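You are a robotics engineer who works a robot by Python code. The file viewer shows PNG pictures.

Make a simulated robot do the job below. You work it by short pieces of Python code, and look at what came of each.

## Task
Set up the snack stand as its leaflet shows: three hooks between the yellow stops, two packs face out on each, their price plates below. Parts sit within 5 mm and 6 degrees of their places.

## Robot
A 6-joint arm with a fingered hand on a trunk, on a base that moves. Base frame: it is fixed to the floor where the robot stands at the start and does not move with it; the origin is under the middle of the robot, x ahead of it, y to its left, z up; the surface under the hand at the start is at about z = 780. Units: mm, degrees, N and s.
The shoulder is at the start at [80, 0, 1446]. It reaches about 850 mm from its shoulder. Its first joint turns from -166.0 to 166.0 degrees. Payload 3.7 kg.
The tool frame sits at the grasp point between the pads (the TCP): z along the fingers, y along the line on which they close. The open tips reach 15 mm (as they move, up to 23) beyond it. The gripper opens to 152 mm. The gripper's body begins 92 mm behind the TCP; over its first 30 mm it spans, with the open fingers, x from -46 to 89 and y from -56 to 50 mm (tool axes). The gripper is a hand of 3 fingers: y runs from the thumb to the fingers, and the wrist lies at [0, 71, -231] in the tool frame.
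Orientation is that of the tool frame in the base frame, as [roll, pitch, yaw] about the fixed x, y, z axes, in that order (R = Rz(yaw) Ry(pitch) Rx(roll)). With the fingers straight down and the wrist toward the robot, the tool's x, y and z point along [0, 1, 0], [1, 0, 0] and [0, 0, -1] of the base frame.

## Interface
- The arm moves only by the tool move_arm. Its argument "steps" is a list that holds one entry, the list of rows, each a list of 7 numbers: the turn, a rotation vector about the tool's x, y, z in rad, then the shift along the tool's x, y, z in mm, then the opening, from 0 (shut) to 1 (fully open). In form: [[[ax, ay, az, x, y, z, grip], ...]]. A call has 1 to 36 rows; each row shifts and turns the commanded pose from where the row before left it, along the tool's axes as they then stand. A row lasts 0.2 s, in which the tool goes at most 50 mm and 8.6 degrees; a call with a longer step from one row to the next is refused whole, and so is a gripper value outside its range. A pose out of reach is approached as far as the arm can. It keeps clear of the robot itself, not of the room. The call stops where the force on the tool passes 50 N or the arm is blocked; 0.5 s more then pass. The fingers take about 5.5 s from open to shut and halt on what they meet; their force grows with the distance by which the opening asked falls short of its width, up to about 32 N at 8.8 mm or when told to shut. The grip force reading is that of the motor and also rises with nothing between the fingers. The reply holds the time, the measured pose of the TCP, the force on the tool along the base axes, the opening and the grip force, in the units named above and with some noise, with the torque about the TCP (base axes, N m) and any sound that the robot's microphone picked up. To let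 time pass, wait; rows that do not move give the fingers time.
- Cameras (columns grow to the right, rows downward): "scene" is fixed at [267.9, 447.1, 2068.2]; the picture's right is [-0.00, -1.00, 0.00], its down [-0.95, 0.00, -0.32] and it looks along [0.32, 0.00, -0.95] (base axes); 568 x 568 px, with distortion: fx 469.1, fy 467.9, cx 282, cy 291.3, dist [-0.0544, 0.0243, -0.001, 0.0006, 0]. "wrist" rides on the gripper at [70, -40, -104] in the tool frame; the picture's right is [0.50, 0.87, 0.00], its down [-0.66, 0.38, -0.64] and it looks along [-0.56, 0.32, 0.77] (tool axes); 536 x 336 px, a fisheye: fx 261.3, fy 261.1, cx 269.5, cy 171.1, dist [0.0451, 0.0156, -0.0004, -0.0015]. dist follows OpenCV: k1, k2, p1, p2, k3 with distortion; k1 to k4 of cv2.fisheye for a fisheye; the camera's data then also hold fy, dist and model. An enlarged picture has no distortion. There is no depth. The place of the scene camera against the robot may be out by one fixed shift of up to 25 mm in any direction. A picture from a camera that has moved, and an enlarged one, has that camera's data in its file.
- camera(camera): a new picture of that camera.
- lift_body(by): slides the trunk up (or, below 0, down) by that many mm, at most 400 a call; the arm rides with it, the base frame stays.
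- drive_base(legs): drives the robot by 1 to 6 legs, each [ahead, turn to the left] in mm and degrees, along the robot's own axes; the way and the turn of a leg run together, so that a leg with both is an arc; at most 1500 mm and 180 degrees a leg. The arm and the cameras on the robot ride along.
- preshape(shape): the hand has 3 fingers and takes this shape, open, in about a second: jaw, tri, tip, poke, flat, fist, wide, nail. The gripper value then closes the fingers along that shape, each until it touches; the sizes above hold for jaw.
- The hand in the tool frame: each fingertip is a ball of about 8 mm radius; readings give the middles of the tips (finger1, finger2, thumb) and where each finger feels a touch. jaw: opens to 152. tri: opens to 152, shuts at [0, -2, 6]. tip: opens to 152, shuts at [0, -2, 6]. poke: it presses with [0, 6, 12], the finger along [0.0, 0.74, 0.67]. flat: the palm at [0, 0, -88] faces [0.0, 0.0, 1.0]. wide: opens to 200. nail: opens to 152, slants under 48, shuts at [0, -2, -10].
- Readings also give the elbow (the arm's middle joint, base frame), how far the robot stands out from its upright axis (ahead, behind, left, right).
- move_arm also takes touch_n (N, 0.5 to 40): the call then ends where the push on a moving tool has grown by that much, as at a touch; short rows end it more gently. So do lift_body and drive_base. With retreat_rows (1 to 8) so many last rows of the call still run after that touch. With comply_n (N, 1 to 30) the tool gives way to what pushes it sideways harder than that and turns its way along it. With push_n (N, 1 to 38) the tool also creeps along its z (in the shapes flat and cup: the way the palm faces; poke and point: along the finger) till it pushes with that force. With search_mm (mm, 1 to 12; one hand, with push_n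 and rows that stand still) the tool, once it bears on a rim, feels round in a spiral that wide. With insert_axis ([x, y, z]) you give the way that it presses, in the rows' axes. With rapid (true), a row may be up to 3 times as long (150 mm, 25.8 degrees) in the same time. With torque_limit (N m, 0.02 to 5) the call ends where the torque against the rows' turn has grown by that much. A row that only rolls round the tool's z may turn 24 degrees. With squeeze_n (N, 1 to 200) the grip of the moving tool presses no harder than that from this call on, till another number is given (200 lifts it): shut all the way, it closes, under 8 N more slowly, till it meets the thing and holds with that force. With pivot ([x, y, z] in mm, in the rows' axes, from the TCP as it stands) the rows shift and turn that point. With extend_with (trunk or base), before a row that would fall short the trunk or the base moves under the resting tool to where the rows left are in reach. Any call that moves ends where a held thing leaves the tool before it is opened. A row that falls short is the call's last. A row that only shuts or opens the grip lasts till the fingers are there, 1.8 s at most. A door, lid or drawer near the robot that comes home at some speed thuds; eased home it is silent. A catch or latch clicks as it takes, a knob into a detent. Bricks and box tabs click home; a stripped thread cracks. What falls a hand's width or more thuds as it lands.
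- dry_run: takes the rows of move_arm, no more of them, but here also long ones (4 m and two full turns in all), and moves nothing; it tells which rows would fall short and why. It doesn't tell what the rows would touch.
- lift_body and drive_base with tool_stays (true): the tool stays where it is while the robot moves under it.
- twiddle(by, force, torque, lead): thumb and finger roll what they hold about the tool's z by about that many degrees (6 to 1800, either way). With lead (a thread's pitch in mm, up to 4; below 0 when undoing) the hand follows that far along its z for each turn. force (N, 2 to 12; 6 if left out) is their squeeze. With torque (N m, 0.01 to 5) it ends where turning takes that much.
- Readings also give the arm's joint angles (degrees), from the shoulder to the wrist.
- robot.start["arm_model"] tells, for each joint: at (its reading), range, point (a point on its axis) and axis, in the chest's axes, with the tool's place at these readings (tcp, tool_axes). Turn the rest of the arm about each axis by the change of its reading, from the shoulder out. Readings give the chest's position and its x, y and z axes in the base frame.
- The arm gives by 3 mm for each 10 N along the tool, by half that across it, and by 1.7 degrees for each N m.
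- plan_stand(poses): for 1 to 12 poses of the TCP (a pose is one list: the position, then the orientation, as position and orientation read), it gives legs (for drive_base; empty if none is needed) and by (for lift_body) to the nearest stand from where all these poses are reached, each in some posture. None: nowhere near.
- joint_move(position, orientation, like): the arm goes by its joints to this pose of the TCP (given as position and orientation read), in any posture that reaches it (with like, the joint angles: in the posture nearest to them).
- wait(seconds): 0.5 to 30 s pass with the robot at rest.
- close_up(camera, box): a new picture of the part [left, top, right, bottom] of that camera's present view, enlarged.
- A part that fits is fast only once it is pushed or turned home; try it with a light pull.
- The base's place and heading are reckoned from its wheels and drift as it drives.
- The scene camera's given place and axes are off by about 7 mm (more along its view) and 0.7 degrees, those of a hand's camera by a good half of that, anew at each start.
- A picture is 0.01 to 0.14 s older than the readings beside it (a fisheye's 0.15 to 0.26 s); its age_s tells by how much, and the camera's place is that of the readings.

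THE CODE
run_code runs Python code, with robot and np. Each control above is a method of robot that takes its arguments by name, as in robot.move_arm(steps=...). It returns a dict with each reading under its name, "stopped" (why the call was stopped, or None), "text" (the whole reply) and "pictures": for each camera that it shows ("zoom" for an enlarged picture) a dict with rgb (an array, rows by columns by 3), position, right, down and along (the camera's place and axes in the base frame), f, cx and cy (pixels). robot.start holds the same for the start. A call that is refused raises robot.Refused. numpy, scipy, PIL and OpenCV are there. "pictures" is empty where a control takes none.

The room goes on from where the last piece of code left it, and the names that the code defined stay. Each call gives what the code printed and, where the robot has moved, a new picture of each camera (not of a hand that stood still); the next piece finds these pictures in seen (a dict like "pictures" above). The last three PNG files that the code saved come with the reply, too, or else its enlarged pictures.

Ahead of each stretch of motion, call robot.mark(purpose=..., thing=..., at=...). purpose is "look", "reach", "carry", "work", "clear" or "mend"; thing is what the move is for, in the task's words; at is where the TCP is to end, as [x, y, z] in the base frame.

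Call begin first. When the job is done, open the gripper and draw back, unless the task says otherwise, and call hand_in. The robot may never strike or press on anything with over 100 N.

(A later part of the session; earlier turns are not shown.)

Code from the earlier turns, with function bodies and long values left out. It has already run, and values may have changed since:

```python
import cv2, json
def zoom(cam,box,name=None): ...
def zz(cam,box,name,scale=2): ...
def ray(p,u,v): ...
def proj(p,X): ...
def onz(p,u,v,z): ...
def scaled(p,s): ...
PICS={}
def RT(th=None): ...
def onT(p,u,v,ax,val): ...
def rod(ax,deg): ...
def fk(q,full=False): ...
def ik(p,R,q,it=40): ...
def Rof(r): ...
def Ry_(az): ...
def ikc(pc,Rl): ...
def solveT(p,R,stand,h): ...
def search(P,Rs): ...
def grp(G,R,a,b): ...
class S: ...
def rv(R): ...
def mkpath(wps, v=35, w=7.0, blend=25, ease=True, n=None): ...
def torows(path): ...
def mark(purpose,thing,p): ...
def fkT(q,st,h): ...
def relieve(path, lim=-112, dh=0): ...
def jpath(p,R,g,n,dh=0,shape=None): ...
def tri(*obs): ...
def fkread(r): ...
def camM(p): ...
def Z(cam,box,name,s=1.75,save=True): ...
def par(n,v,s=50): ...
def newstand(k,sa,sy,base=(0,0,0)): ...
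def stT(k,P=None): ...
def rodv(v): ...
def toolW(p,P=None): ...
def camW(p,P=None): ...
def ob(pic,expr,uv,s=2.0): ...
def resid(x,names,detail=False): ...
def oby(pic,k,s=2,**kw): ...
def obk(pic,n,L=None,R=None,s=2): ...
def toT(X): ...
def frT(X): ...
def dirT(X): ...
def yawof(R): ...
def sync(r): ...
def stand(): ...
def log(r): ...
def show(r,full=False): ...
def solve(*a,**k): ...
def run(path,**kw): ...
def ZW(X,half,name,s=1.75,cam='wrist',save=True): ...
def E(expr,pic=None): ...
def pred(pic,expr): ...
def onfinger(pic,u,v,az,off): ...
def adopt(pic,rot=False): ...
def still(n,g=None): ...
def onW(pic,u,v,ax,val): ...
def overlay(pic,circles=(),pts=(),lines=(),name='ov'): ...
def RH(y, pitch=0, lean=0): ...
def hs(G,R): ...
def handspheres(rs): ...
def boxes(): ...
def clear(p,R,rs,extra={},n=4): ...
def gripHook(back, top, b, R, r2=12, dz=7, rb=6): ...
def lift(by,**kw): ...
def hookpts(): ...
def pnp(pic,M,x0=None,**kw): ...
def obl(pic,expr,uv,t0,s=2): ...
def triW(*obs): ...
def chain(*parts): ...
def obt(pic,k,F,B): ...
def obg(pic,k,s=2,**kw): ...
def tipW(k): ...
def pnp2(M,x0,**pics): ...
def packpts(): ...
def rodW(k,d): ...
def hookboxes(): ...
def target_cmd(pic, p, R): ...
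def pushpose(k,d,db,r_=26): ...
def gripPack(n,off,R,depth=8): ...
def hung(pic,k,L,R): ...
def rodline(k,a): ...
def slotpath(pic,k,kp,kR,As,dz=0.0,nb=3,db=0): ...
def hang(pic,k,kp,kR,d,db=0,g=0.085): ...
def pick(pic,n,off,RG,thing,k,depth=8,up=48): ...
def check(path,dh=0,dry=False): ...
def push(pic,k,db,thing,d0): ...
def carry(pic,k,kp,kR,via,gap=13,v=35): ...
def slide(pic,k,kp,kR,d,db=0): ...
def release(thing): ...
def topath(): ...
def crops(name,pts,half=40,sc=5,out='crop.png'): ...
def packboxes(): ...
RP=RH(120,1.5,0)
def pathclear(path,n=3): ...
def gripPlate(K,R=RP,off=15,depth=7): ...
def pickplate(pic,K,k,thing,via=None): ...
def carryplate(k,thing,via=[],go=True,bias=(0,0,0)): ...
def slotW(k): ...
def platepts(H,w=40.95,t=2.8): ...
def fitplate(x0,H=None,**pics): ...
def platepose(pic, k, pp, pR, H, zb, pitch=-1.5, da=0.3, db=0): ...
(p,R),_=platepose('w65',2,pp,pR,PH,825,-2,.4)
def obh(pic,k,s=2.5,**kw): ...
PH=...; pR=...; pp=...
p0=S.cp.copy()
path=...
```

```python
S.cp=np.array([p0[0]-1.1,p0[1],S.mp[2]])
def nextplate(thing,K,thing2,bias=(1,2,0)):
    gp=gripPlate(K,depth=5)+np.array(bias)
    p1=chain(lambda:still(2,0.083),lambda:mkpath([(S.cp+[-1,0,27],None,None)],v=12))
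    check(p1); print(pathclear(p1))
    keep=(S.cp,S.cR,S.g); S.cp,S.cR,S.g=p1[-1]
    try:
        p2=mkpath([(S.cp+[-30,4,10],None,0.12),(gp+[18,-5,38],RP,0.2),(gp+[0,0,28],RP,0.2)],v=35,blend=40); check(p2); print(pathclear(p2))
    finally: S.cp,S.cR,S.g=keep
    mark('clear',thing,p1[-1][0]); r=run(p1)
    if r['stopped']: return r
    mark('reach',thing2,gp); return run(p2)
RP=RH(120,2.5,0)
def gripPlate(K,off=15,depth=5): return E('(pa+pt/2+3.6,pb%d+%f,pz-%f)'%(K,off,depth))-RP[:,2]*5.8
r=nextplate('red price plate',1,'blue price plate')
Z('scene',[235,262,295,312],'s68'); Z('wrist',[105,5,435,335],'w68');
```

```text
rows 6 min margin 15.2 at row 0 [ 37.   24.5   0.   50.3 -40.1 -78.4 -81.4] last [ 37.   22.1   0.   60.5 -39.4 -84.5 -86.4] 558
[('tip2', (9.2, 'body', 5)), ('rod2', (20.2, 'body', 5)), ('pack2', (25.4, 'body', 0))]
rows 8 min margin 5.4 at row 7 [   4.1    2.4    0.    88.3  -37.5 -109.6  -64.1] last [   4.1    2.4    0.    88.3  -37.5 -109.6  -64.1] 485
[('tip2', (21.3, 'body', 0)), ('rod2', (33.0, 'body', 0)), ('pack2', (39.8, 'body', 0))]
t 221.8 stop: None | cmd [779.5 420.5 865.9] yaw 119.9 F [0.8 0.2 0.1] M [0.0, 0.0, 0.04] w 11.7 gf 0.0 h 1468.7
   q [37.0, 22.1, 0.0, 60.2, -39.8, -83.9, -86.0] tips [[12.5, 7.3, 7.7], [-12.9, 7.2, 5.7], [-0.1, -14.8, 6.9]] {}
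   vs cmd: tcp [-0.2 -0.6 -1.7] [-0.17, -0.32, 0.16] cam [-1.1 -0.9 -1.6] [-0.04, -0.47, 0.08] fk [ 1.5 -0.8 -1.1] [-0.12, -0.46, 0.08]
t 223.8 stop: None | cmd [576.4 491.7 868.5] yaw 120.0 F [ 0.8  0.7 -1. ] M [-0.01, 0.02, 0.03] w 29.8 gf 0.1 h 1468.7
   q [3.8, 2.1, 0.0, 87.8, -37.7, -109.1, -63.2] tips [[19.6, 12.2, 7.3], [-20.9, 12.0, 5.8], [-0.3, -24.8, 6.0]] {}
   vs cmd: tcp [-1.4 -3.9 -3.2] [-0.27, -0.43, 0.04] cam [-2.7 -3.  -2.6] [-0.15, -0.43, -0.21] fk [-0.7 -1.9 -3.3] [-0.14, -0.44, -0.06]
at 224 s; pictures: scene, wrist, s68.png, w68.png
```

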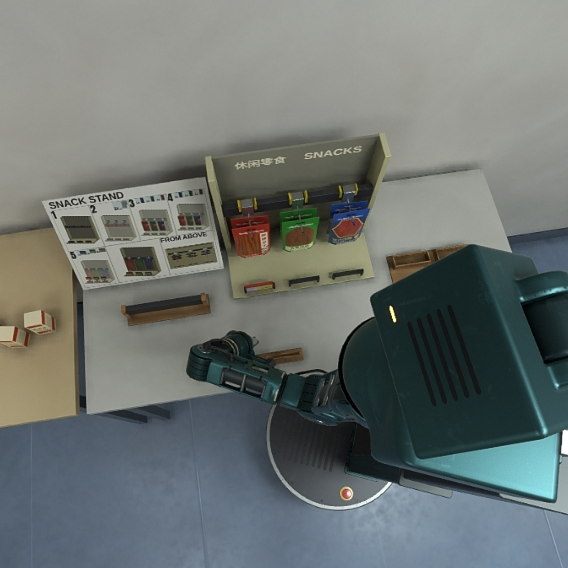

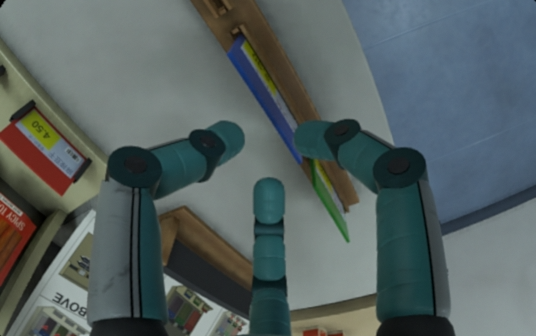

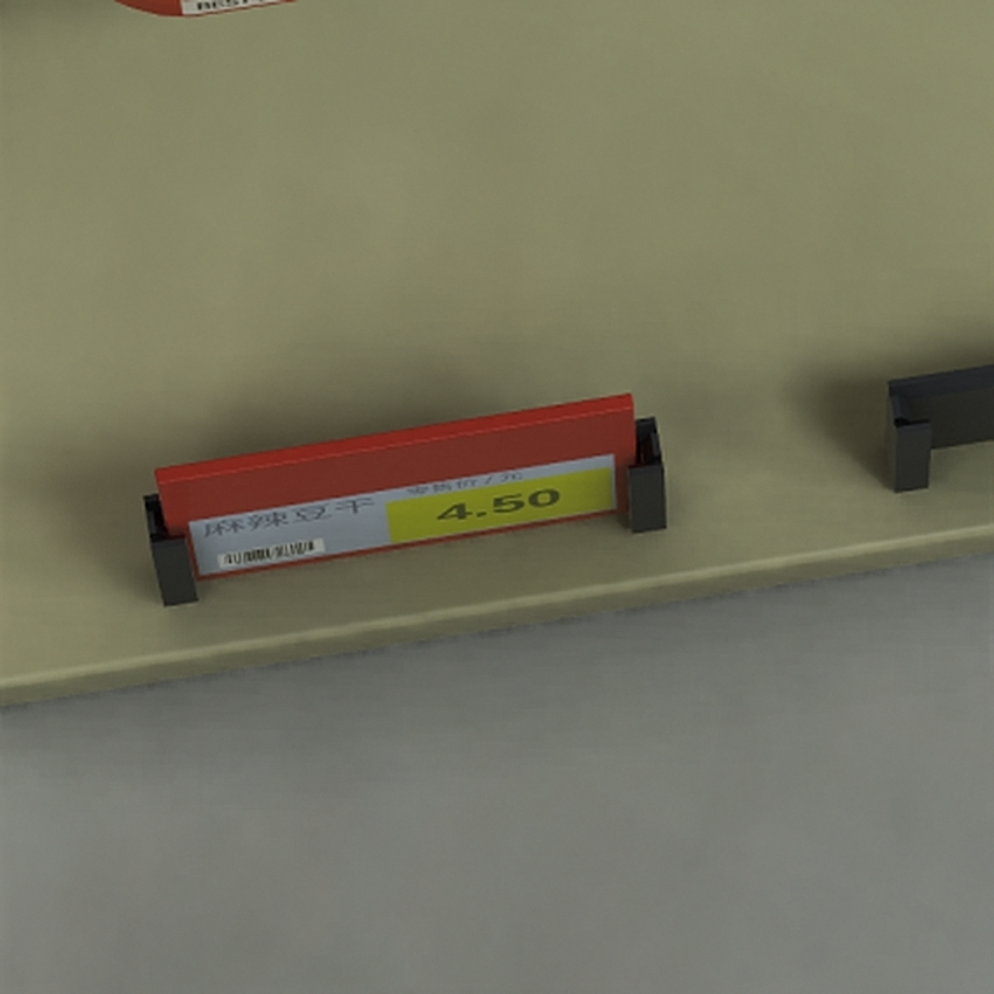

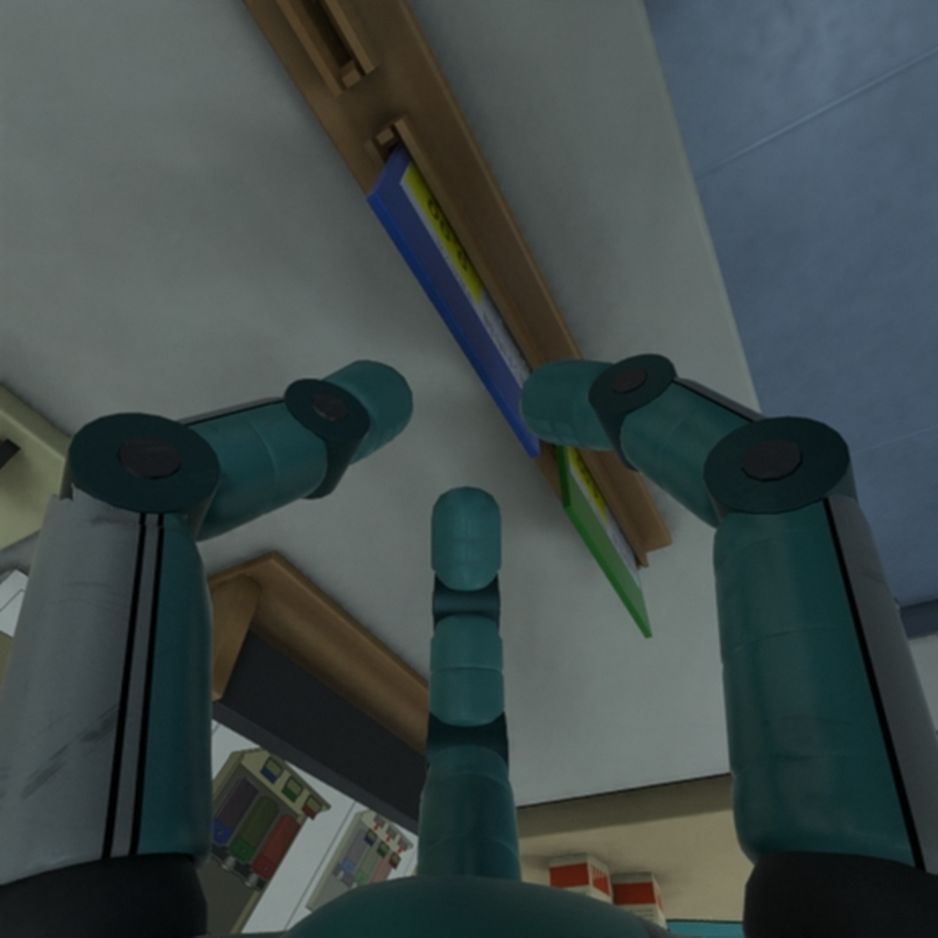

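```python
crops('w68',[(372,197),(535,455),(648,633),(567,508),(672,543),(275,552)],half=30,sc=6)
L=[('(pa,pb1-pw,pz)',(375.5,193)),('(pa+pt,pb1-pw,pz)',(365.5,199)),('(pa,pb1+pw,pz)',(540,455.5)),('(pa+pt,pb1+pw,pz)',(532,459)),('(pa+pt,pb2+pw,pz)',(646,638.5)),('(pa,pb2+pw,pz)',(652.5,636.5))]
for e,uv in L: print(e,pred('w68',e),uv)
```

```text
(pa,pb1-pw,pz) [355.3 205.1] (375.5, 193)
(pa+pt,pb1-pw,pz) [345.3 211.6] (365.5, 199)
(pa,pb1+pw,pz) [525.1 464. ] (540, 455.5)
(pa+pt,pb1+pw,pz) [516.9 467.3] (532, 459)
(pa+pt,pb2+pw,pz) [636.  644.8] (646, 638.5)
(pa,pb2+pw,pz) [642.6 643.1] (652.5, 636.5)
at 224 s; pictures: crop.png
```

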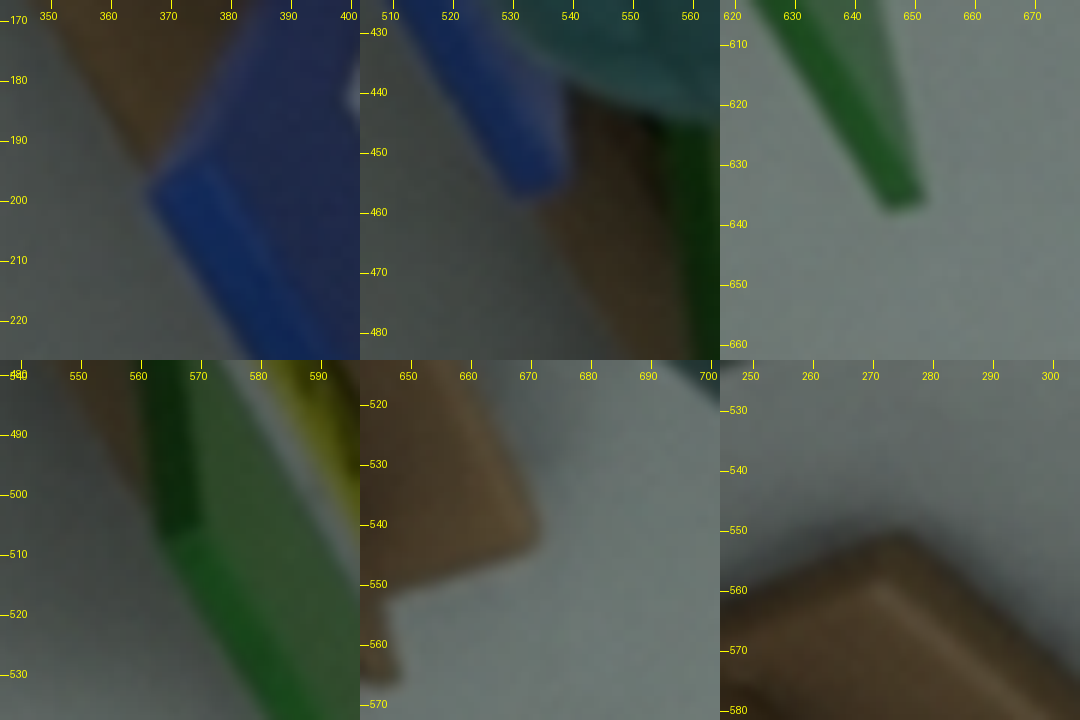

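```python
Z('scene',[180,320,310,410],'s68p'); Z('wrist',[0,60,200,260],'w68b')
for e,uv in [('(qa,qL,qz)',(672.5,544)),('(ca,cb,cz)',(271,559)),('(ca,cb,tz)',(275,549)),('(pa+pt,pb2-pw,pz)',(562.5,508))]: print(e,pred('w68',e),uv)
for e in ['(qa,qR,qz)','(qa+qd,qR,qz)','(qa,qL,qz)','(ca,cb,cz)']: print(e,pred('s68p',e))
for e in ['(sf,sb+sw,sz)','(oa,sb+yp+ow,sz)','(oa,sb+yp-ow,sz)','(oa,sb+yp+ow,oz)','(oa,sb+yp-ow,oz)']: print(e,pred('w68b',e))
```

```text
(qa,qL,qz) [665.4 550.3] (672.5, 544)
(ca,cb,cz) [264.4 562.2] (271, 559)
(ca,cb,tz) [266.5 556.8] (275, 549)
(pa+pt,pb2-pw,pz) [550.  516.6] (562.5, 508)
(qa,qR,qz) [945.4 454. ]
(qa+qd,qR,qz) [928.3 359.6]
(qa,qL,qz) [ 73.7 597. ]
(ca,cb,cz) [239.   96.6]
(sf,sb+sw,sz) [675.6 556.8]
(oa,sb+yp+ow,sz) [567.  500.2]
(oa,sb+yp-ow,sz) [251.4 272.6]
(oa,sb+yp+ow,oz) [502.3 565.1]
(oa,sb+yp-ow,oz) [122.6 324.9]
at 224 s; pictures: s68p.png, w68b.png
```

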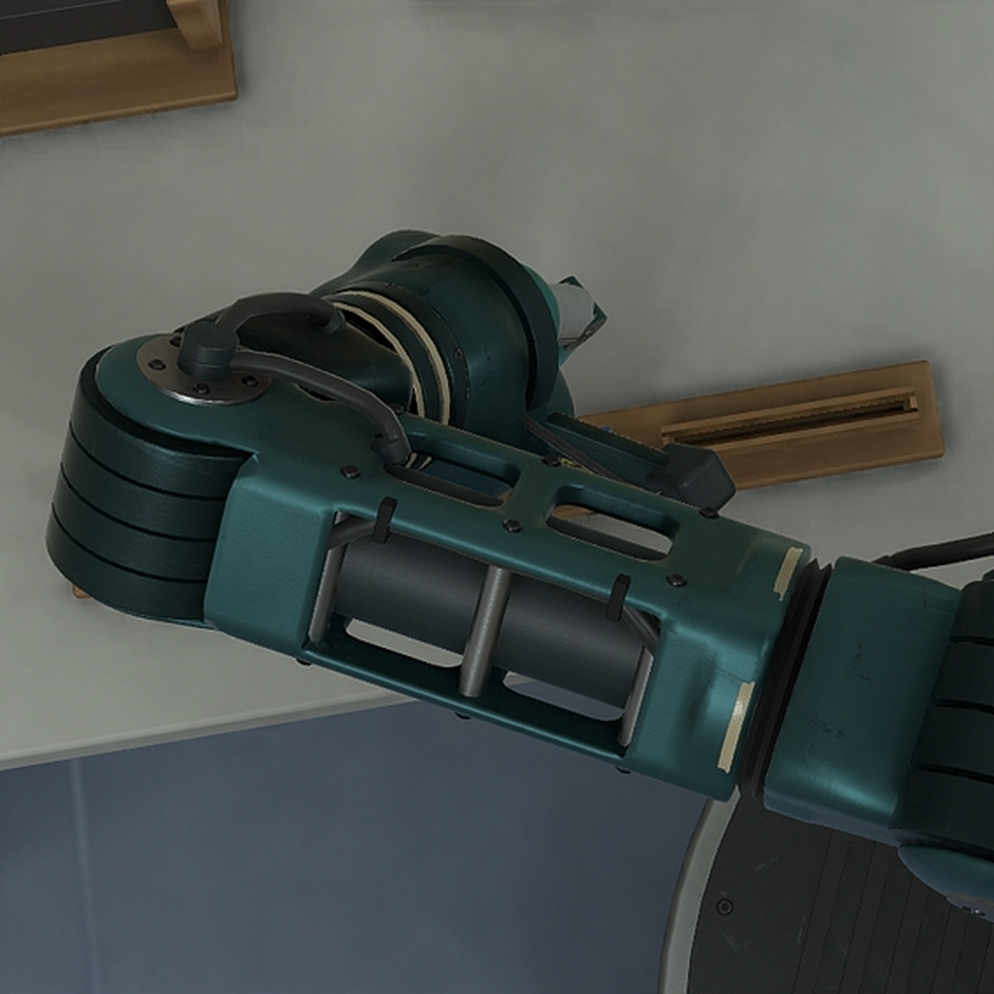

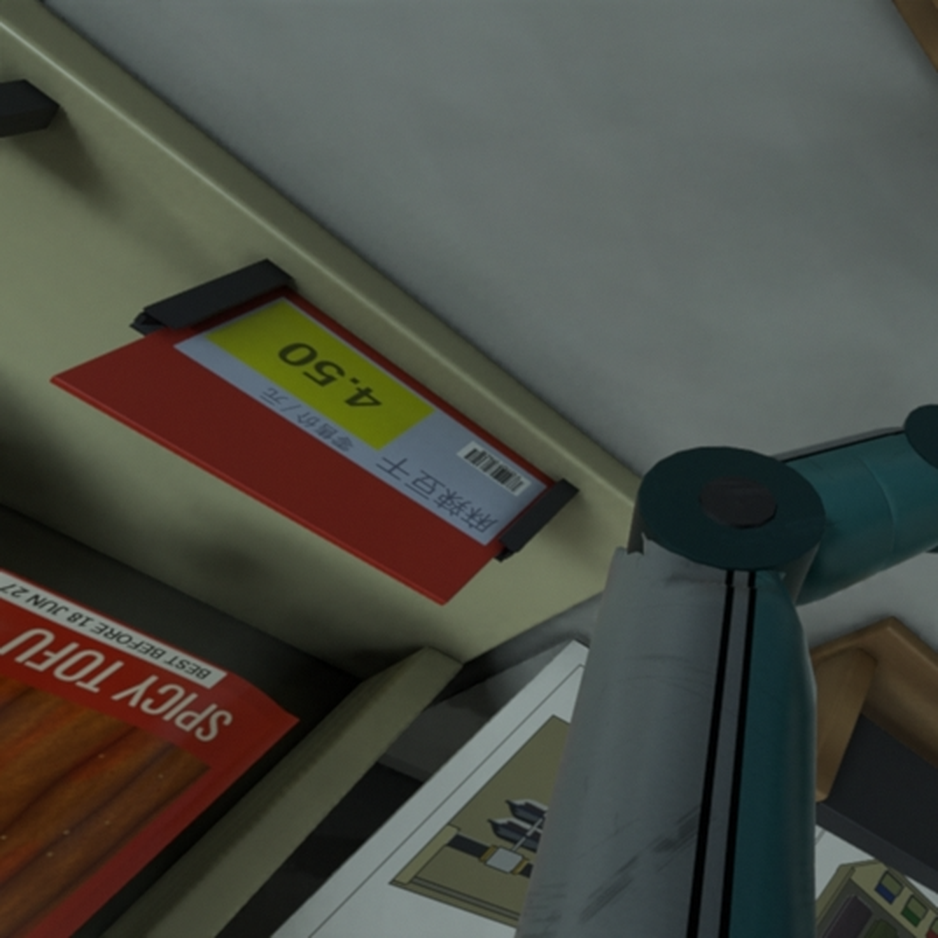

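```python
L=[('(pa,pb1-pw,pz)',(375.5,191.5)),('(pa+pt,pb1-pw,pz)',(365,198)),('(pa,pb1+pw,pz)',(539.8,455.3)),('(pa+pt,pb1+pw,pz)',(531,458.7)),('(pa+pt,pb2+pw,pz)',(645.3,638.5)),('(pa,pb2+pw,pz)',(652.5,636.5)),('(pa+pt,pb2-pw,pz)',(562.5,508))]
for e,uv in L: ob('w68',e,uv,1.5)
for e,uv in [('(qa,qL,qz)',(672.5,544)),('(ca,cb,tz)',(275,549))]: ob('w68',e,uv,3)
for e,uv in [('(oa,sb+yp+ow,sz)',(579,489)),('(oa,sb+yp-ow,sz)',(267,258)),('(oa,sb+yp+ow,oz)',(514,554)),('(oa,sb+yp-ow,oz)',(143,310))]: ob('w68b',e,uv,3)
solve(('pa','pb','pz'))
tp,tR=toolW(PICS['w68']); print(tp,tp-S.cp,gripPlate(1),rv(tR@S.cR.T))
print(target_cmd('w68',gripPlate(1),RP)[0]-S.cp)
```

```text
chi2 579.6 n 1298
pa=570.6(0.5), pz=839.3(0.8), pb0=369.8(0.5), pb1=474.9(0.6), pb2=580.1(0.6)
  bad w4 (ha,hb1-hw,hz) [-3.   5.2]
  bad w9 (ha,hb1-hw,hz) [-1.3  5. ]
  bad w42 (sf,sb-sw,sz) [2.4 8. ]
  bad w52 (sf,sb-sw,sz) [3.  7.5]
[577.9 488.6 867.5] [ 1.4 -3.1 -1. ] [575.3 489.9 840.1] [-0.1 -0.7 -0.1]
[ -2.6   1.3 -27.4]
at 224 s; pictures: none, as the robot has not moved
```

```python
r=pickplate('w68',1,0,'blue price plate')
carryplate(0,'blue price plate',go=False)
Z('wrist',[105,5,435,335],'w69');
```

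```text
move [ -2.6   1.3 -27.4]
rows 8 min margin 6.1 at row 0 [   4.1    2.5    0.    87.4  -37.2 -108.9  -63.5] last [   4.     3.3    0.    81.4  -35.8 -104.8  -60.5] 506
t 226.8 stop: None | cmd [573.9 493.  841.1] yaw 120.1 F [-1.2 -0.7 -0.4] M [-0.03, 0.02, -0.02] w 2.6 gf 16.0 h 1468.7
   q [4.0, 3.1, 0.0, 81.1, -36.2, -104.4, -60.4] tips [[9.1, 4.5, 7.5], [-6.3, 3.0, 4.9], [0.4, -6.4, 5.0]] {'mean force': [-0.13, -0.09, 0.03], 'touch': [[4.9, 2.7, 7.0], [-3.0, 3.0, 6.0], [2.0, -3.3, 5.3]]}
   vs cmd: tcp [-0.8 -3.9 -1. ] [-0.15, -0.38, 0.32] cam [-1.5 -2.8 -2.5] [-0.13, -0.4, 0.19] fk [ 0.8 -2.2 -1.5] [-0.24, -0.33, 0.24]
rows 19 min margin 4.3 at row 3 [   4.4    2.1    0.    90.1  -37.3 -110.7  -65.5] last [  75.4   10.     0.    82.5  -32.3  -66.7 -122.7] 502
[('tip0', (13.8, 'body', 16)), ('rod0', (25.3, 'body', 17)), ('pack0', (31.2, 'body', 18))]
[[574, 493, 848], [574, 493, 856], [574, 493, 863], [575, 491, 874], [588, 468, 877], [604, 439, 878], [620, 410, 880], [636, 380, 882], [653, 351, 884], [669, 321, 886], [685, 292, 888], [702, 263, 890], [718, 233, 891], [734, 204, 893], [750, 175, 895], [768, 160, 893], [781, 160, 889], [781, 160, 887], [781, 160, 886]]
at 227 s; pictures: scene, wrist, w69.png
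```

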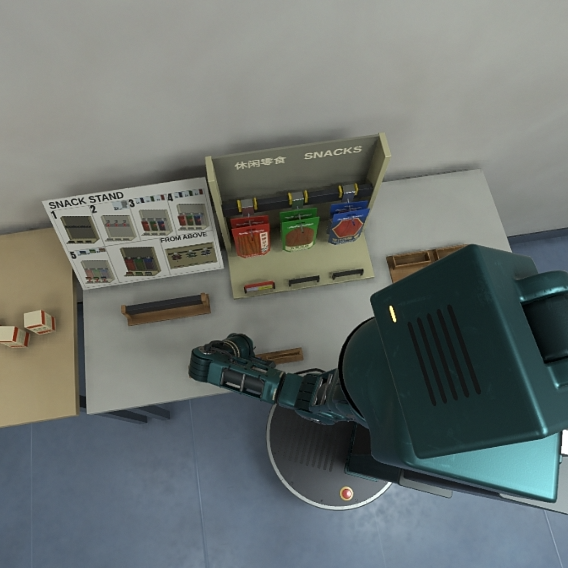

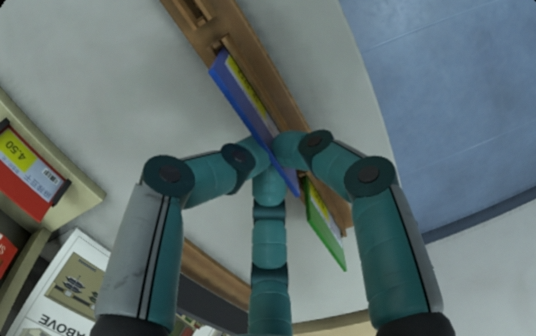

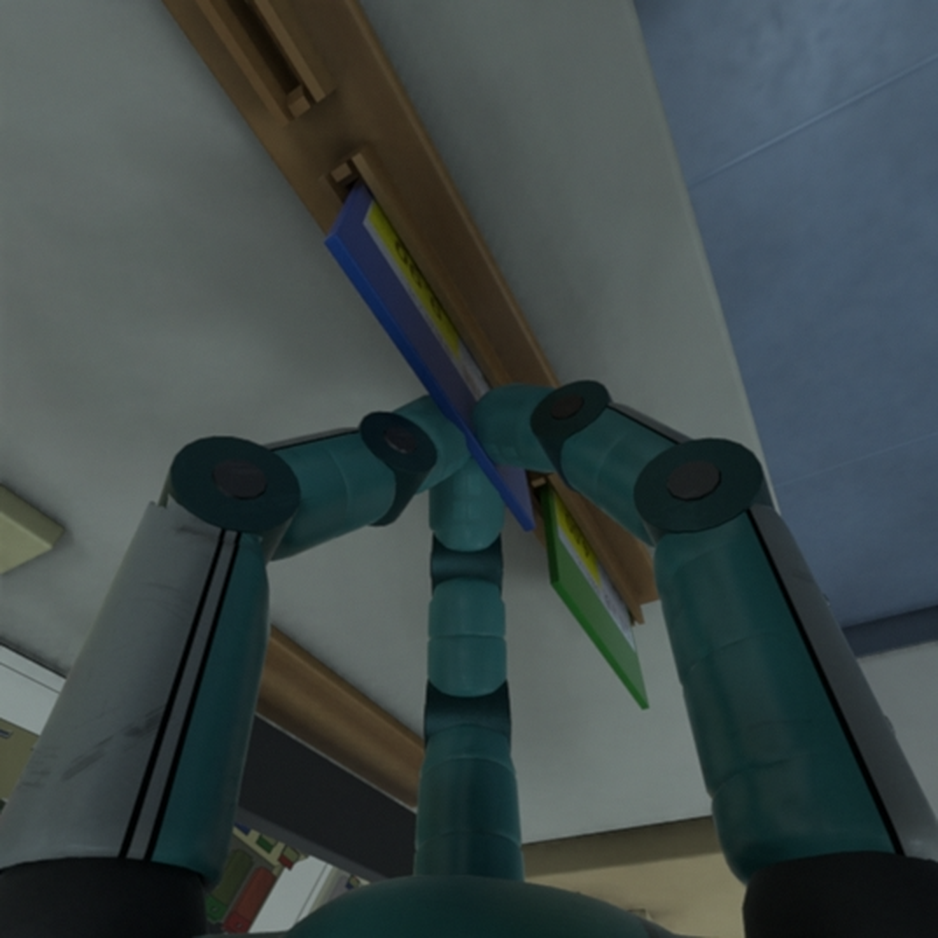

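```python
Z('wrist',[270,170,330,230],'w69t'); Z('wrist',[180,10,300,130],'w69z');
```

```text
at 227 s; pictures: w69t.png, w69z.png
```

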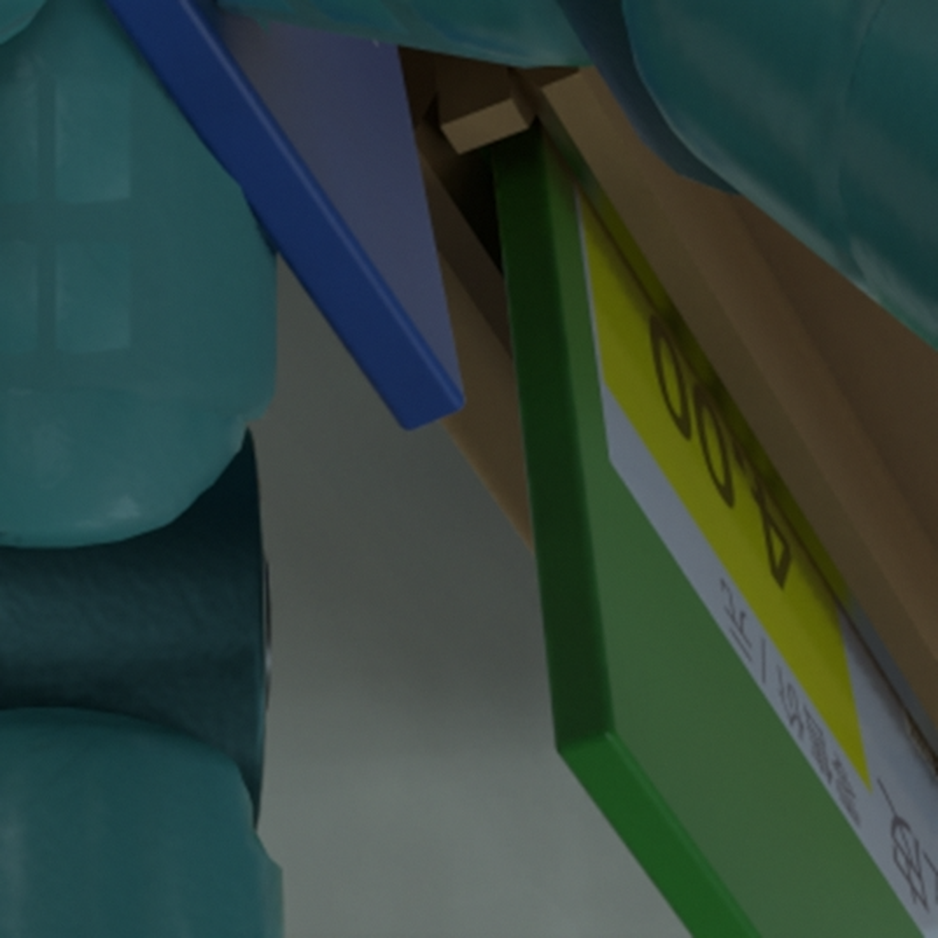

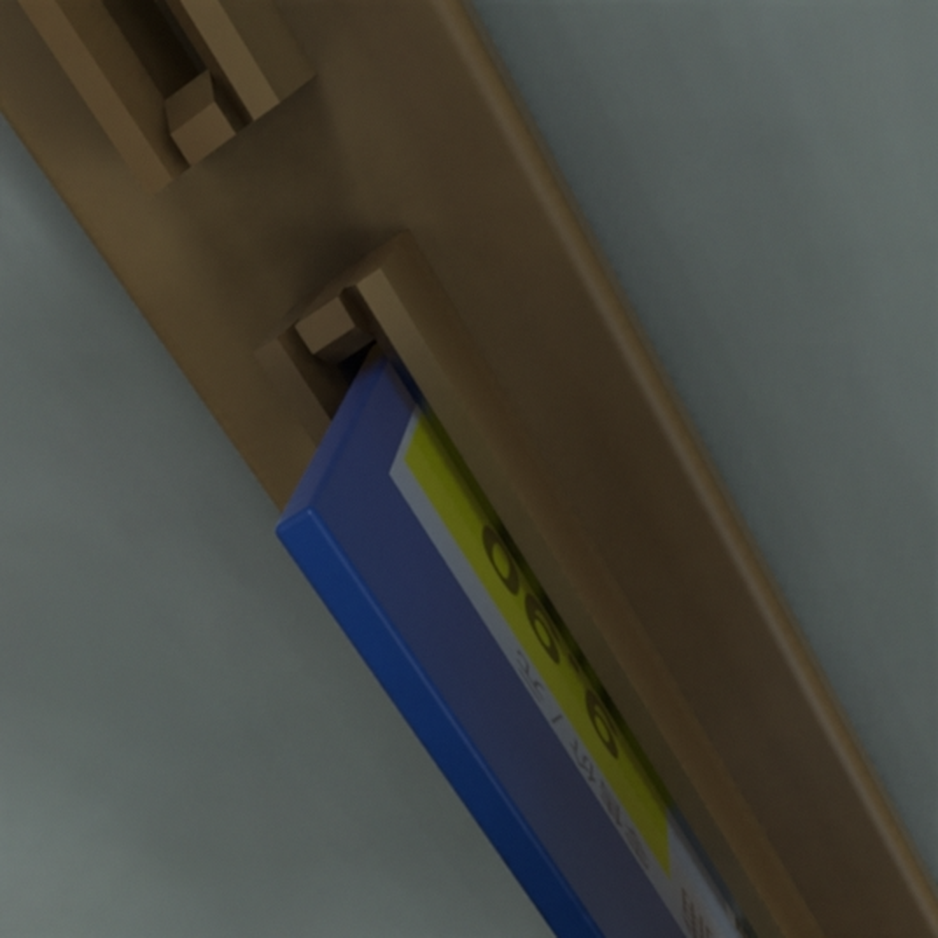

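```python
pp,pR,_=fitplate([774,404,892],H=53,w65z=dict(TRb=(286,592),TRf=(326,567),BRf=(396.5,360),BRb=(369.5,380)),w65t=dict(TLf=(511,490),TLb=(451,518)))
LB={}
for n,pic,uv in (('lTR','w65z',(396,521)),('lBR','w65z',(424,418)),('lTL','w65t',(409,119)),('yT','w65z',(682,915))):
    o,d=ray(camW(PICS[pic]),*uv); o=pR.T@(o-pp); d=pR.T@d; LB[n]=tuple(o+d*(-1.4-o[0])/d[0]); print(n,np.array(LB[n]))
_pl=platepts
def platepts(H,w=40.95,t=2.8): 
    M={v+s+f:(a*t/2,b*w,z) for v,z in (('T',0),('B',-H)) for s,b in (('L',1),('R',-1)) for f,a in (('f',-1),('b',1))}; M.update(LB); return M
pp,pR,PH=fitplate(S.cp+[-4,-15,0],H=53,w69z=dict(TRb=(274,529),TRf=(312,504),lTR=(389,473)),w69t=dict(TLf=(467,406),TLb=(406,433)))
tp,tR=toolW(PICS['w69z']); print(pp-tp)
for zb in (832,822,791):
    (p,R),(pt_,Rt)=platepose('w69z',0,pp,pR,PH,zb,-1.5,0); print(p,np.round(Rt[:,2],3).tolist(),clear(pt_,Rt,(7,7,7),packboxes(),2))
```

```text
top [774.6 405.2 891.3] rot [-0.1 -4.3 -0. ] H,w,t [53.0, 40.95, 2.83] sd [0.1 0.2 0.4 0.1 0.1 0.1 0.1 0.1 0.1] res [0.3, 0.1, -0.3, -0.1, 0.3, 0.4, -0.3, -0.4, 0.4, 0.2, -0.3, -0.2, 0.0, -0.0, 0.1]
bottom R/M/L [array([778.5, 364. , 838.6]), array([778.5, 405. , 838.5]), array([778.6, 446. , 838.4])]
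lTR [ -1.4 -36.8 -21.1]
lBR [ -1.4 -36.7 -49.8]
lTL [ -1.4  38.2 -21.3]
yT [ -1.4   4.  -28.7]
top [568.1 474.6 839.9] rot [ 1.  -4.7 -0.1] H,w,t [53.0, 40.95, 2.82] sd [0.1 0.1 0.3 0.5 0.3 0.2 0.1 0.1 0.1] res [-0.1, -0.2, 0.1, 0.2, -0.0, 0.0, 0.1, 0.2, -0.1, -0.2, 0.0, -0.0, 0.1]
bottom R/M/L [array([572.4, 434.5, 786.4]), array([572.5, 475.5, 787.1]), array([572.6, 516.5, 787.8])]
[ -4.2 -15.6   1.3]
[781.5 163.  885.7] [-0.017, -0.016, -1.0] [('tip0', (10.4, 'body')), ('rod0', (21.2, 'body'))]
[781.5 163.  875.7] [-0.017, -0.016, -1.0] [('tip0', (10.1, 'body')), ('rod0', (21.0, 'body'))]
[781.5 163.  844.7] [-0.017, -0.016, -1.0] [('tip0', (14.9, 'wrist')), ('rod0', (25.4, 'wrist'))]
at 227 s; pictures: none, as the robot has not moved
```

```python
def carryplate(pic,k,thing,pp,pR,zb=830,bias=(0,0,0),go=True):
    (hv,R),_=platepose(pic,k,pp,pR,53,zb,-1.8,0); hv=hv+np.array(bias)
    path=chain(lambda:mkpath([(S.cp+[0,0,22],None,None)],n=3,ease=False),lambda:mkpath([(S.cp+[0,0,12],None,None),(hv+[-24,6,14],R,None),(hv+[0,0,5],None,None)],v=35,blend=40),lambda:[(hv+[0,0,2],S.cR,0.0),(hv,S.cR,0.0)])
    check(path); print(pathclear(path))
    if not go: print([np.round(x[0]).astype(int).tolist() for x in path]); return
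    mark('carry',thing,hv-[0,0,zb-791]); return run(path)
pR0=rodv([0.2,-4.6,-0.1])
r=carryplate('w69z',0,'blue price plate',pp,pR0,zb=831,bias=(0,-1.5,-1))
Z('wrist',[270,170,330,230],'w70t');Z('scene',[320,255,380,300],'s70'); Z('wrist',[180,10,300,130],'w70z');
```

```text
rows 19 min margin 4.3 at row 3 [   4.4    2.1    0.    90.   -37.3 -110.7  -65.5] last [  74.7   12.     0.    79.7  -32.7  -68.6 -123.3] 511
[('tip0', (8.9, 'body', 16)), ('rod0', (19.8, 'body', 16)), ('pack0', (25.5, 'body', 18))]
t 230.9 stop: None | cmd [781.2 161.5 883.9] yaw 120.2 F [ 0.2  1.  -0.8] M [-0.0, -0.02, 0.0] w 2.9 gf 15.8 h 1468.7
   q [74.9, 12.2, 0.0, 79.1, -32.7, -67.6, -123.2] tips [[9.1, 4.5, 7.5], [-6.3, 3.0, 4.9], [0.1, -7.7, 4.5]] {'touch': [[5.1, 3.2, 5.3], [-2.5, 3.6, 6.5], [0.0, -2.5, 4.8]]}
   vs cmd: tcp [ 1.8 -2.1 -0.6] [-0.04, -0.23, 0.34] cam [ 0.8 -2.  -1.9] [0.1, -0.32, 0.28] fk [ 2.  -1.  -1.3] [0.01, -0.36, 0.31]
at 231 s; pictures: scene, wrist, w70t.png, s70.png, w70z.png
```

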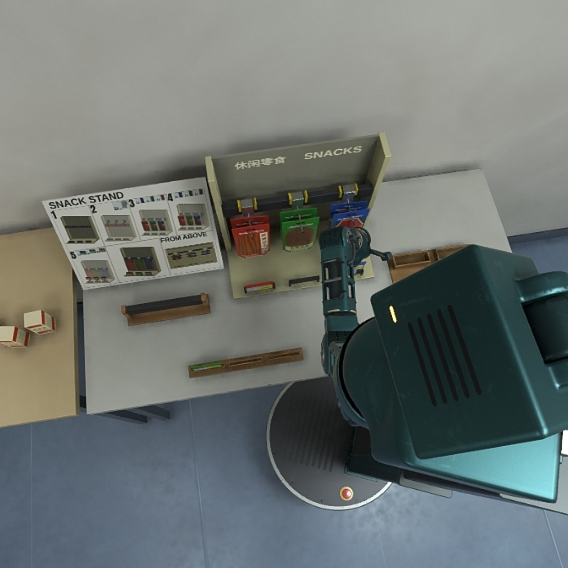

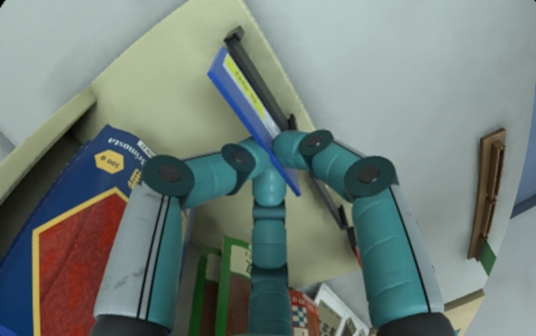

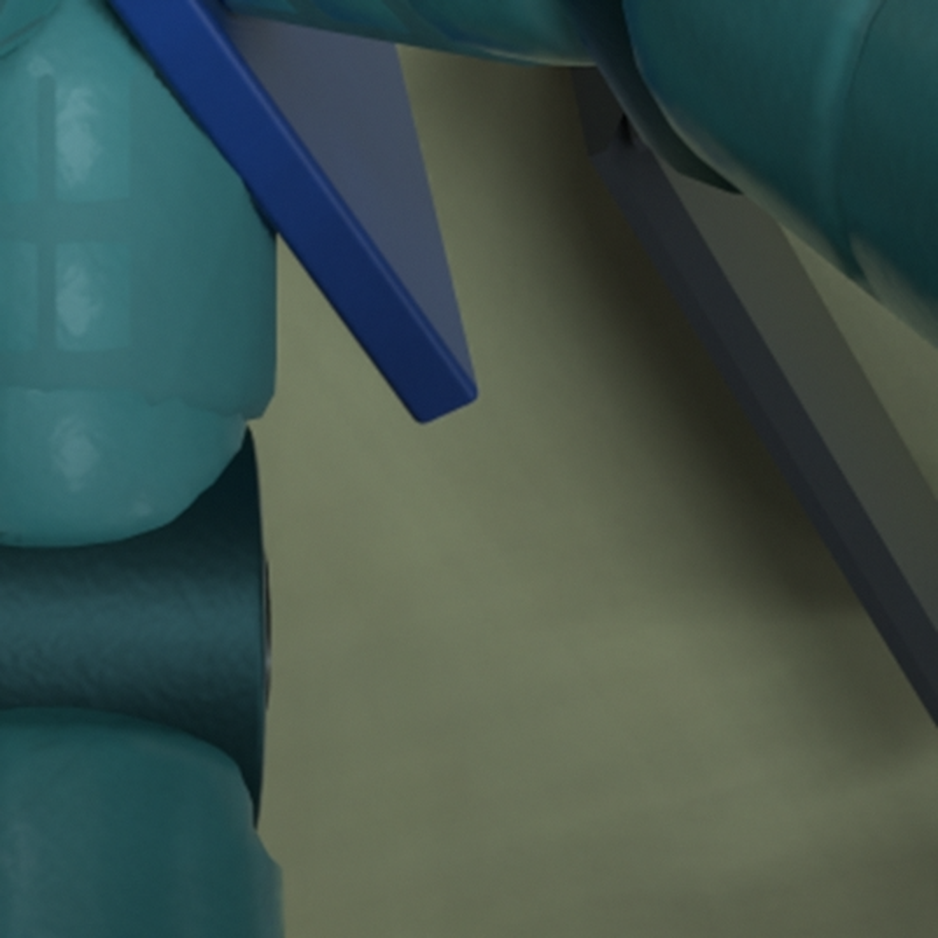

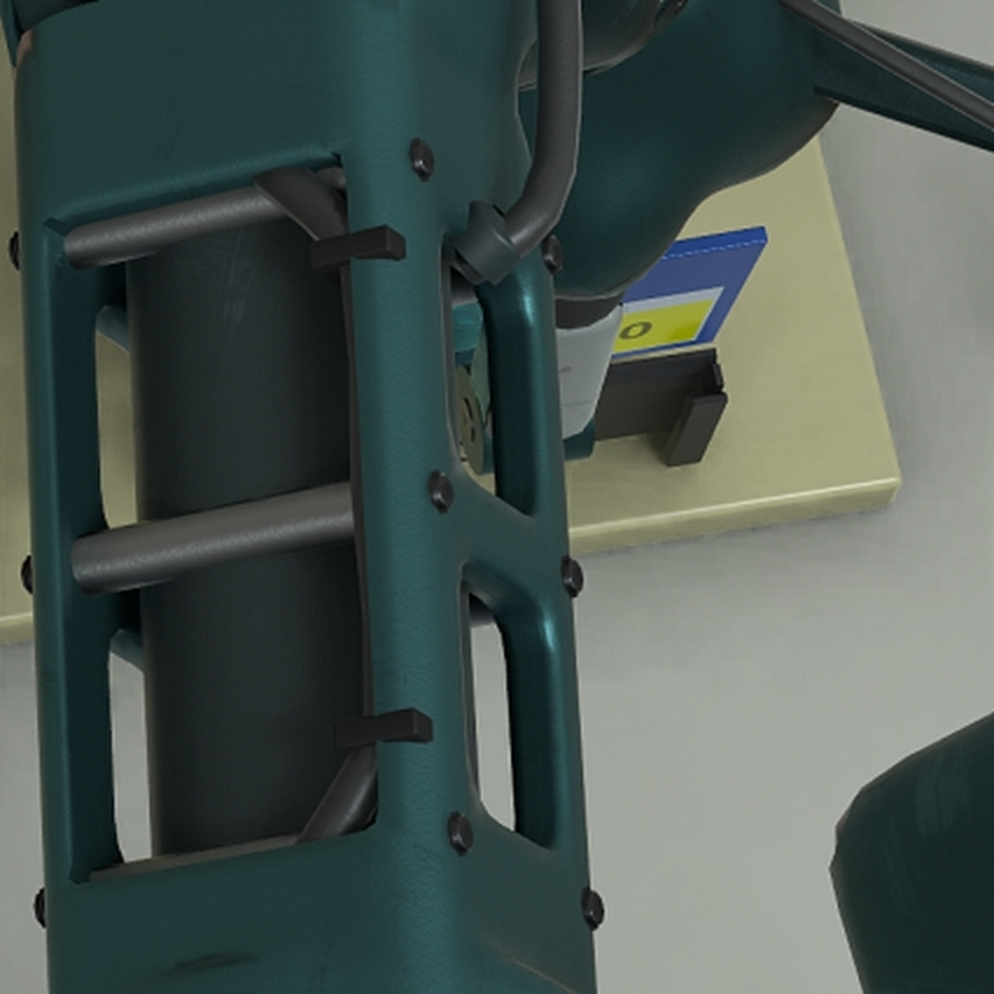

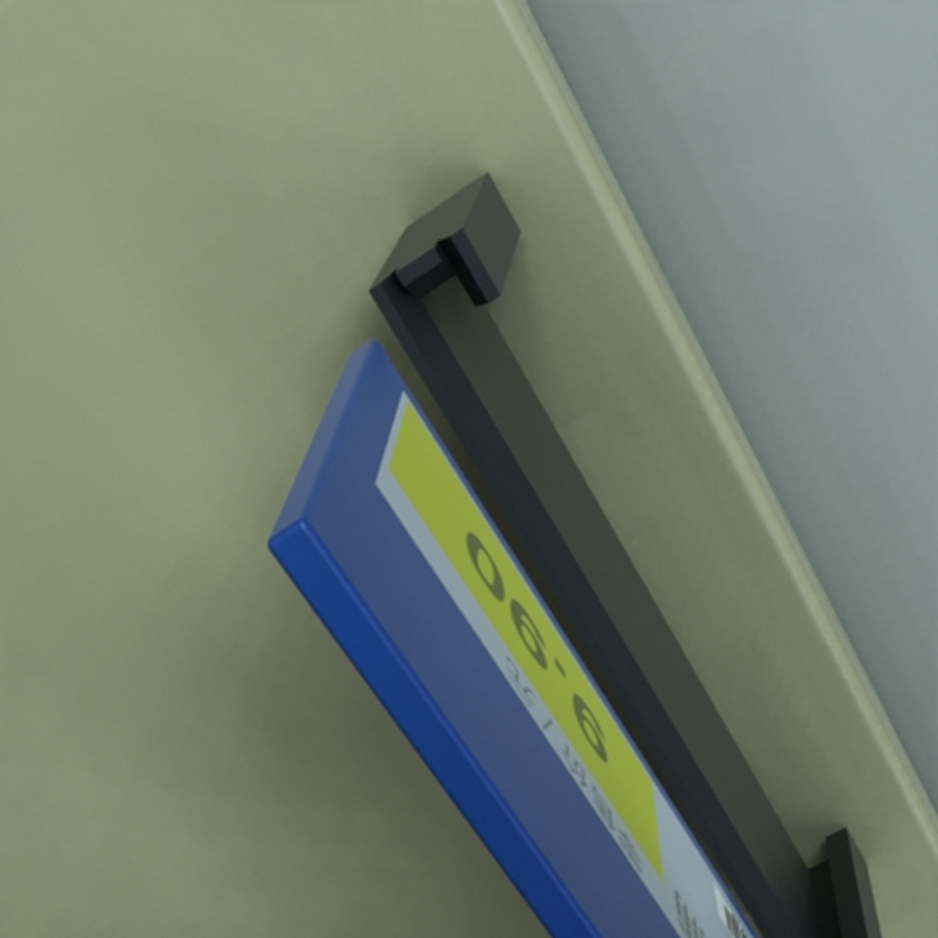

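```python
obh('w70z',0,tb=(368,291),tf=(461,230),bf=(488,172),bi=(522,231),Li=(847,827),Lb=(867,862))
ob('w70t','(oa+od,sb-ow,oz)',(590,159),5)
solve(('o','sz','sb','yp'))
d70=dict(w70z=dict(TRb=(266,543),TRf=(304,517),BRf=(376,337),BRb=(350,355),lTR=(375,482),lBR=(403.5,391)),w70t=dict(TLf=(481,398),TLb=(420,426)))
pp,pR,PH=fitplate(S.cp+[-4,-15,0],H=53,**d70)
pp2,pR2,PH=fitplate(S.cp+[-4,-15,0],H=53,s70=dict(TRb=(764,225),TRf=(768,239),BRf=(714,341.5)),**d70)
tp,tR=toolW(PICS['w70z']); print('slot',slotW(0),'tool',tp,np.round(tR[:,2],3).tolist(),clear(tp,tR,(7,7,7),packboxes(),2))
for pit in (-2,-3):
  for zb in (826,810,791):
    (p,R),(pt_,Rt)=platepose('w70z',0,pp2,pR2,PH,zb,pit,0); print(pit,p,np.round(Rt[:,2],3).tolist(),clear(pt_,Rt,(7,7,7),packboxes(),2))
```

```text
chi2 590.6 n 1312
sb=274.7(0.5), sz=790.8(0.7), sback=968.8(0.7), yp=130.11, oa=772.4(0.5), ow=44.53, oz=821.5(0.7), od=9.75
  bad hold1 (oa,sb+yp-ow,oz) [0.2 5.2]
  bad w4 (ha,hb1-hw,hz) [-3.   5.2]
  bad w9 (ha,hb1-hw,hz) [-1.3  5. ]
  bad w42 (sf,sb-sw,sz) [2.5 7.9]
  bad w52 (sf,sb-sw,sz) [3.  7.5]
top [779.  142.8 885.3] rot [ 0.2 -3.3  0.9] H,w,t [52.99, 40.87, 2.8] sd [0.1 0.1 0.2 0.1 0.1 0.1 0.1 0.1 0.1] res [0.2, -0.3, -0.1, 0.2, 0.4, -0.5, -0.3, 0.1, -0.2, 0.3, -0.0, 0.2, -0.1, 0.1, 0.1, -0.1, -0.1, -0.5, -0.0]
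bottom R/M/L [array([782.7, 102. , 832.2]), array([782. , 143. , 832.4]), array([781.4, 184. , 832.5])]
top [779.1 143.  884.8] rot [ 0.2 -3.3  0.8] H,w,t [53.04, 40.97, 2.86] sd [0.1 0.1 0.2 0.1 0.1 0.1 0.1 0.1 0.1] res [1.3, -6.6, 1.2, -5.3, -0.9, -5.8, 1.2, -1.0, 1.5, -0.8, 1.4, -0.8, 0.3, 0.0, 1.3, 0.8, 1.2, 0.9, -0.4, -1.1, -0.6, -1.1, 0.4, 0.2, 0.3]
bottom R/M/L [array([782.7, 102.2, 831.7]), array([782.1, 143.2, 831.8]), array([781.5, 184.2, 832. ])]
slot [777.3 144.6 821.5] tool [783.1 158.3 883.4] [-0.009, 0.0, -1.0] [('tip0', (6.8, 'body')), ('rod0', (18.0, 'body'))]
-2 [777.9 163.1 878. ] [-0.032, -0.003, -1.0] [('tip0', (7.5, 'body')), ('rod0', (18.9, 'body'))]
-2 [777.9 163.1 862. ] [-0.032, -0.003, -1.0] [('tip0', (9.6, 'wrist')), ('rod0', (19.9, 'body'))]
-2 [777.9 163.1 843. ] [-0.032, -0.003, -1.0] [('tip0', (12.5, 'wrist')), ('rod0', (23.1, 'wrist'))]
-3 [777.  163.1 878.1] [-0.015, -0.003, -1.0] [('tip0', (10.4, 'body')), ('rod0', (22.1, 'body'))]
-3 [777.  163.1 862.1] [-0.015, -0.003, -1.0] [('tip0', (12.5, 'body')), ('rod0', (22.7, 'body'))]
-3 [777.  163.1 843.1] [-0.015, -0.003, -1.0] [('tip0', (15.6, 'wrist')), ('rod0', (26.4, 'wrist'))]
at 231 s; pictures: none, as the robot has not moved
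```

```python
Z('wrist',[270,170,330,230],'w70t2',save=False);Z('scene',[345,255,375,285],'s70b'); Z('wrist',[180,10,300,130],'w70z2');
for a,b in (('w70z','w70z2'),('w70t','w70t2')):
    A=PICS[a]['rgb'].mean(2).astype('f4'); B=PICS[b]['rgb'].mean(2).astype('f4')
    print(cv2.phaseCorrelate(A[140:330,380:570].copy(),B[140:330,380:570].copy()),PICS[a].get('age_s'),PICS[b].get('age_s'))
print({k:v for k,v in PICS['w70z2'].items() if k!='rgb'}); print({k:v for k,v in PICS['w70z'].items() if k!='rgb'})
for e in ['(oa+od,sb-yp-ow,oz)','(oa,sb-yp-ow,oz)','(oa,sb-yp-ow,sz)']: print(e,pred('s70',e),pred('s70b',e),pred('w70z',e))
```

```text
((0.01040672706147916, 0.007931246368968914), 0.928421415699025) 0.239 0.239
((0.0015411815578261212, -0.07172508262809174), 0.8465500411887964) 0.239 0.239
{'position': array([725.8, 207.7, 986.7]), 'right': array([-0.9,  0.3,  0. ]), 'down': array([0.3, 0.7, 0.6]), 'along': array([ 0.2,  0.6, -0.8]), 'f': 1673.3500000000001, 'cx': 692.85, 'cy': 1204.0249999999999, 'age_s': 0.239, 'cam': 'wrist', 'sid': 1, 'li': 89}
{'position': array([725.8, 207.7, 986.7]), 'right': array([-0.9,  0.3,  0. ]), 'down': array([0.3, 0.7, 0.6]), 'along': array([ 0.2,  0.6, -0.8]), 'f': 1673.3500000000001, 'cx': 692.85, 'cy': 1204.0249999999999, 'age_s': 0.239, 'cam': 'wrist', 'sid': 1, 'li': 89}
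(oa+od,sb-yp-ow,oz) [714.  347.8] [579.5 456.5] [369.5 291.1]
(oa,sb-yp-ow,oz) [726.2 398.9] [599.  538.1] [461.2 229.5]
(oa,sb-yp-ow,sz) [697.7 461.9] [553.5 638.6] [487.6 172.1]
at 231 s; pictures: s70b.png, w70z2.png
```

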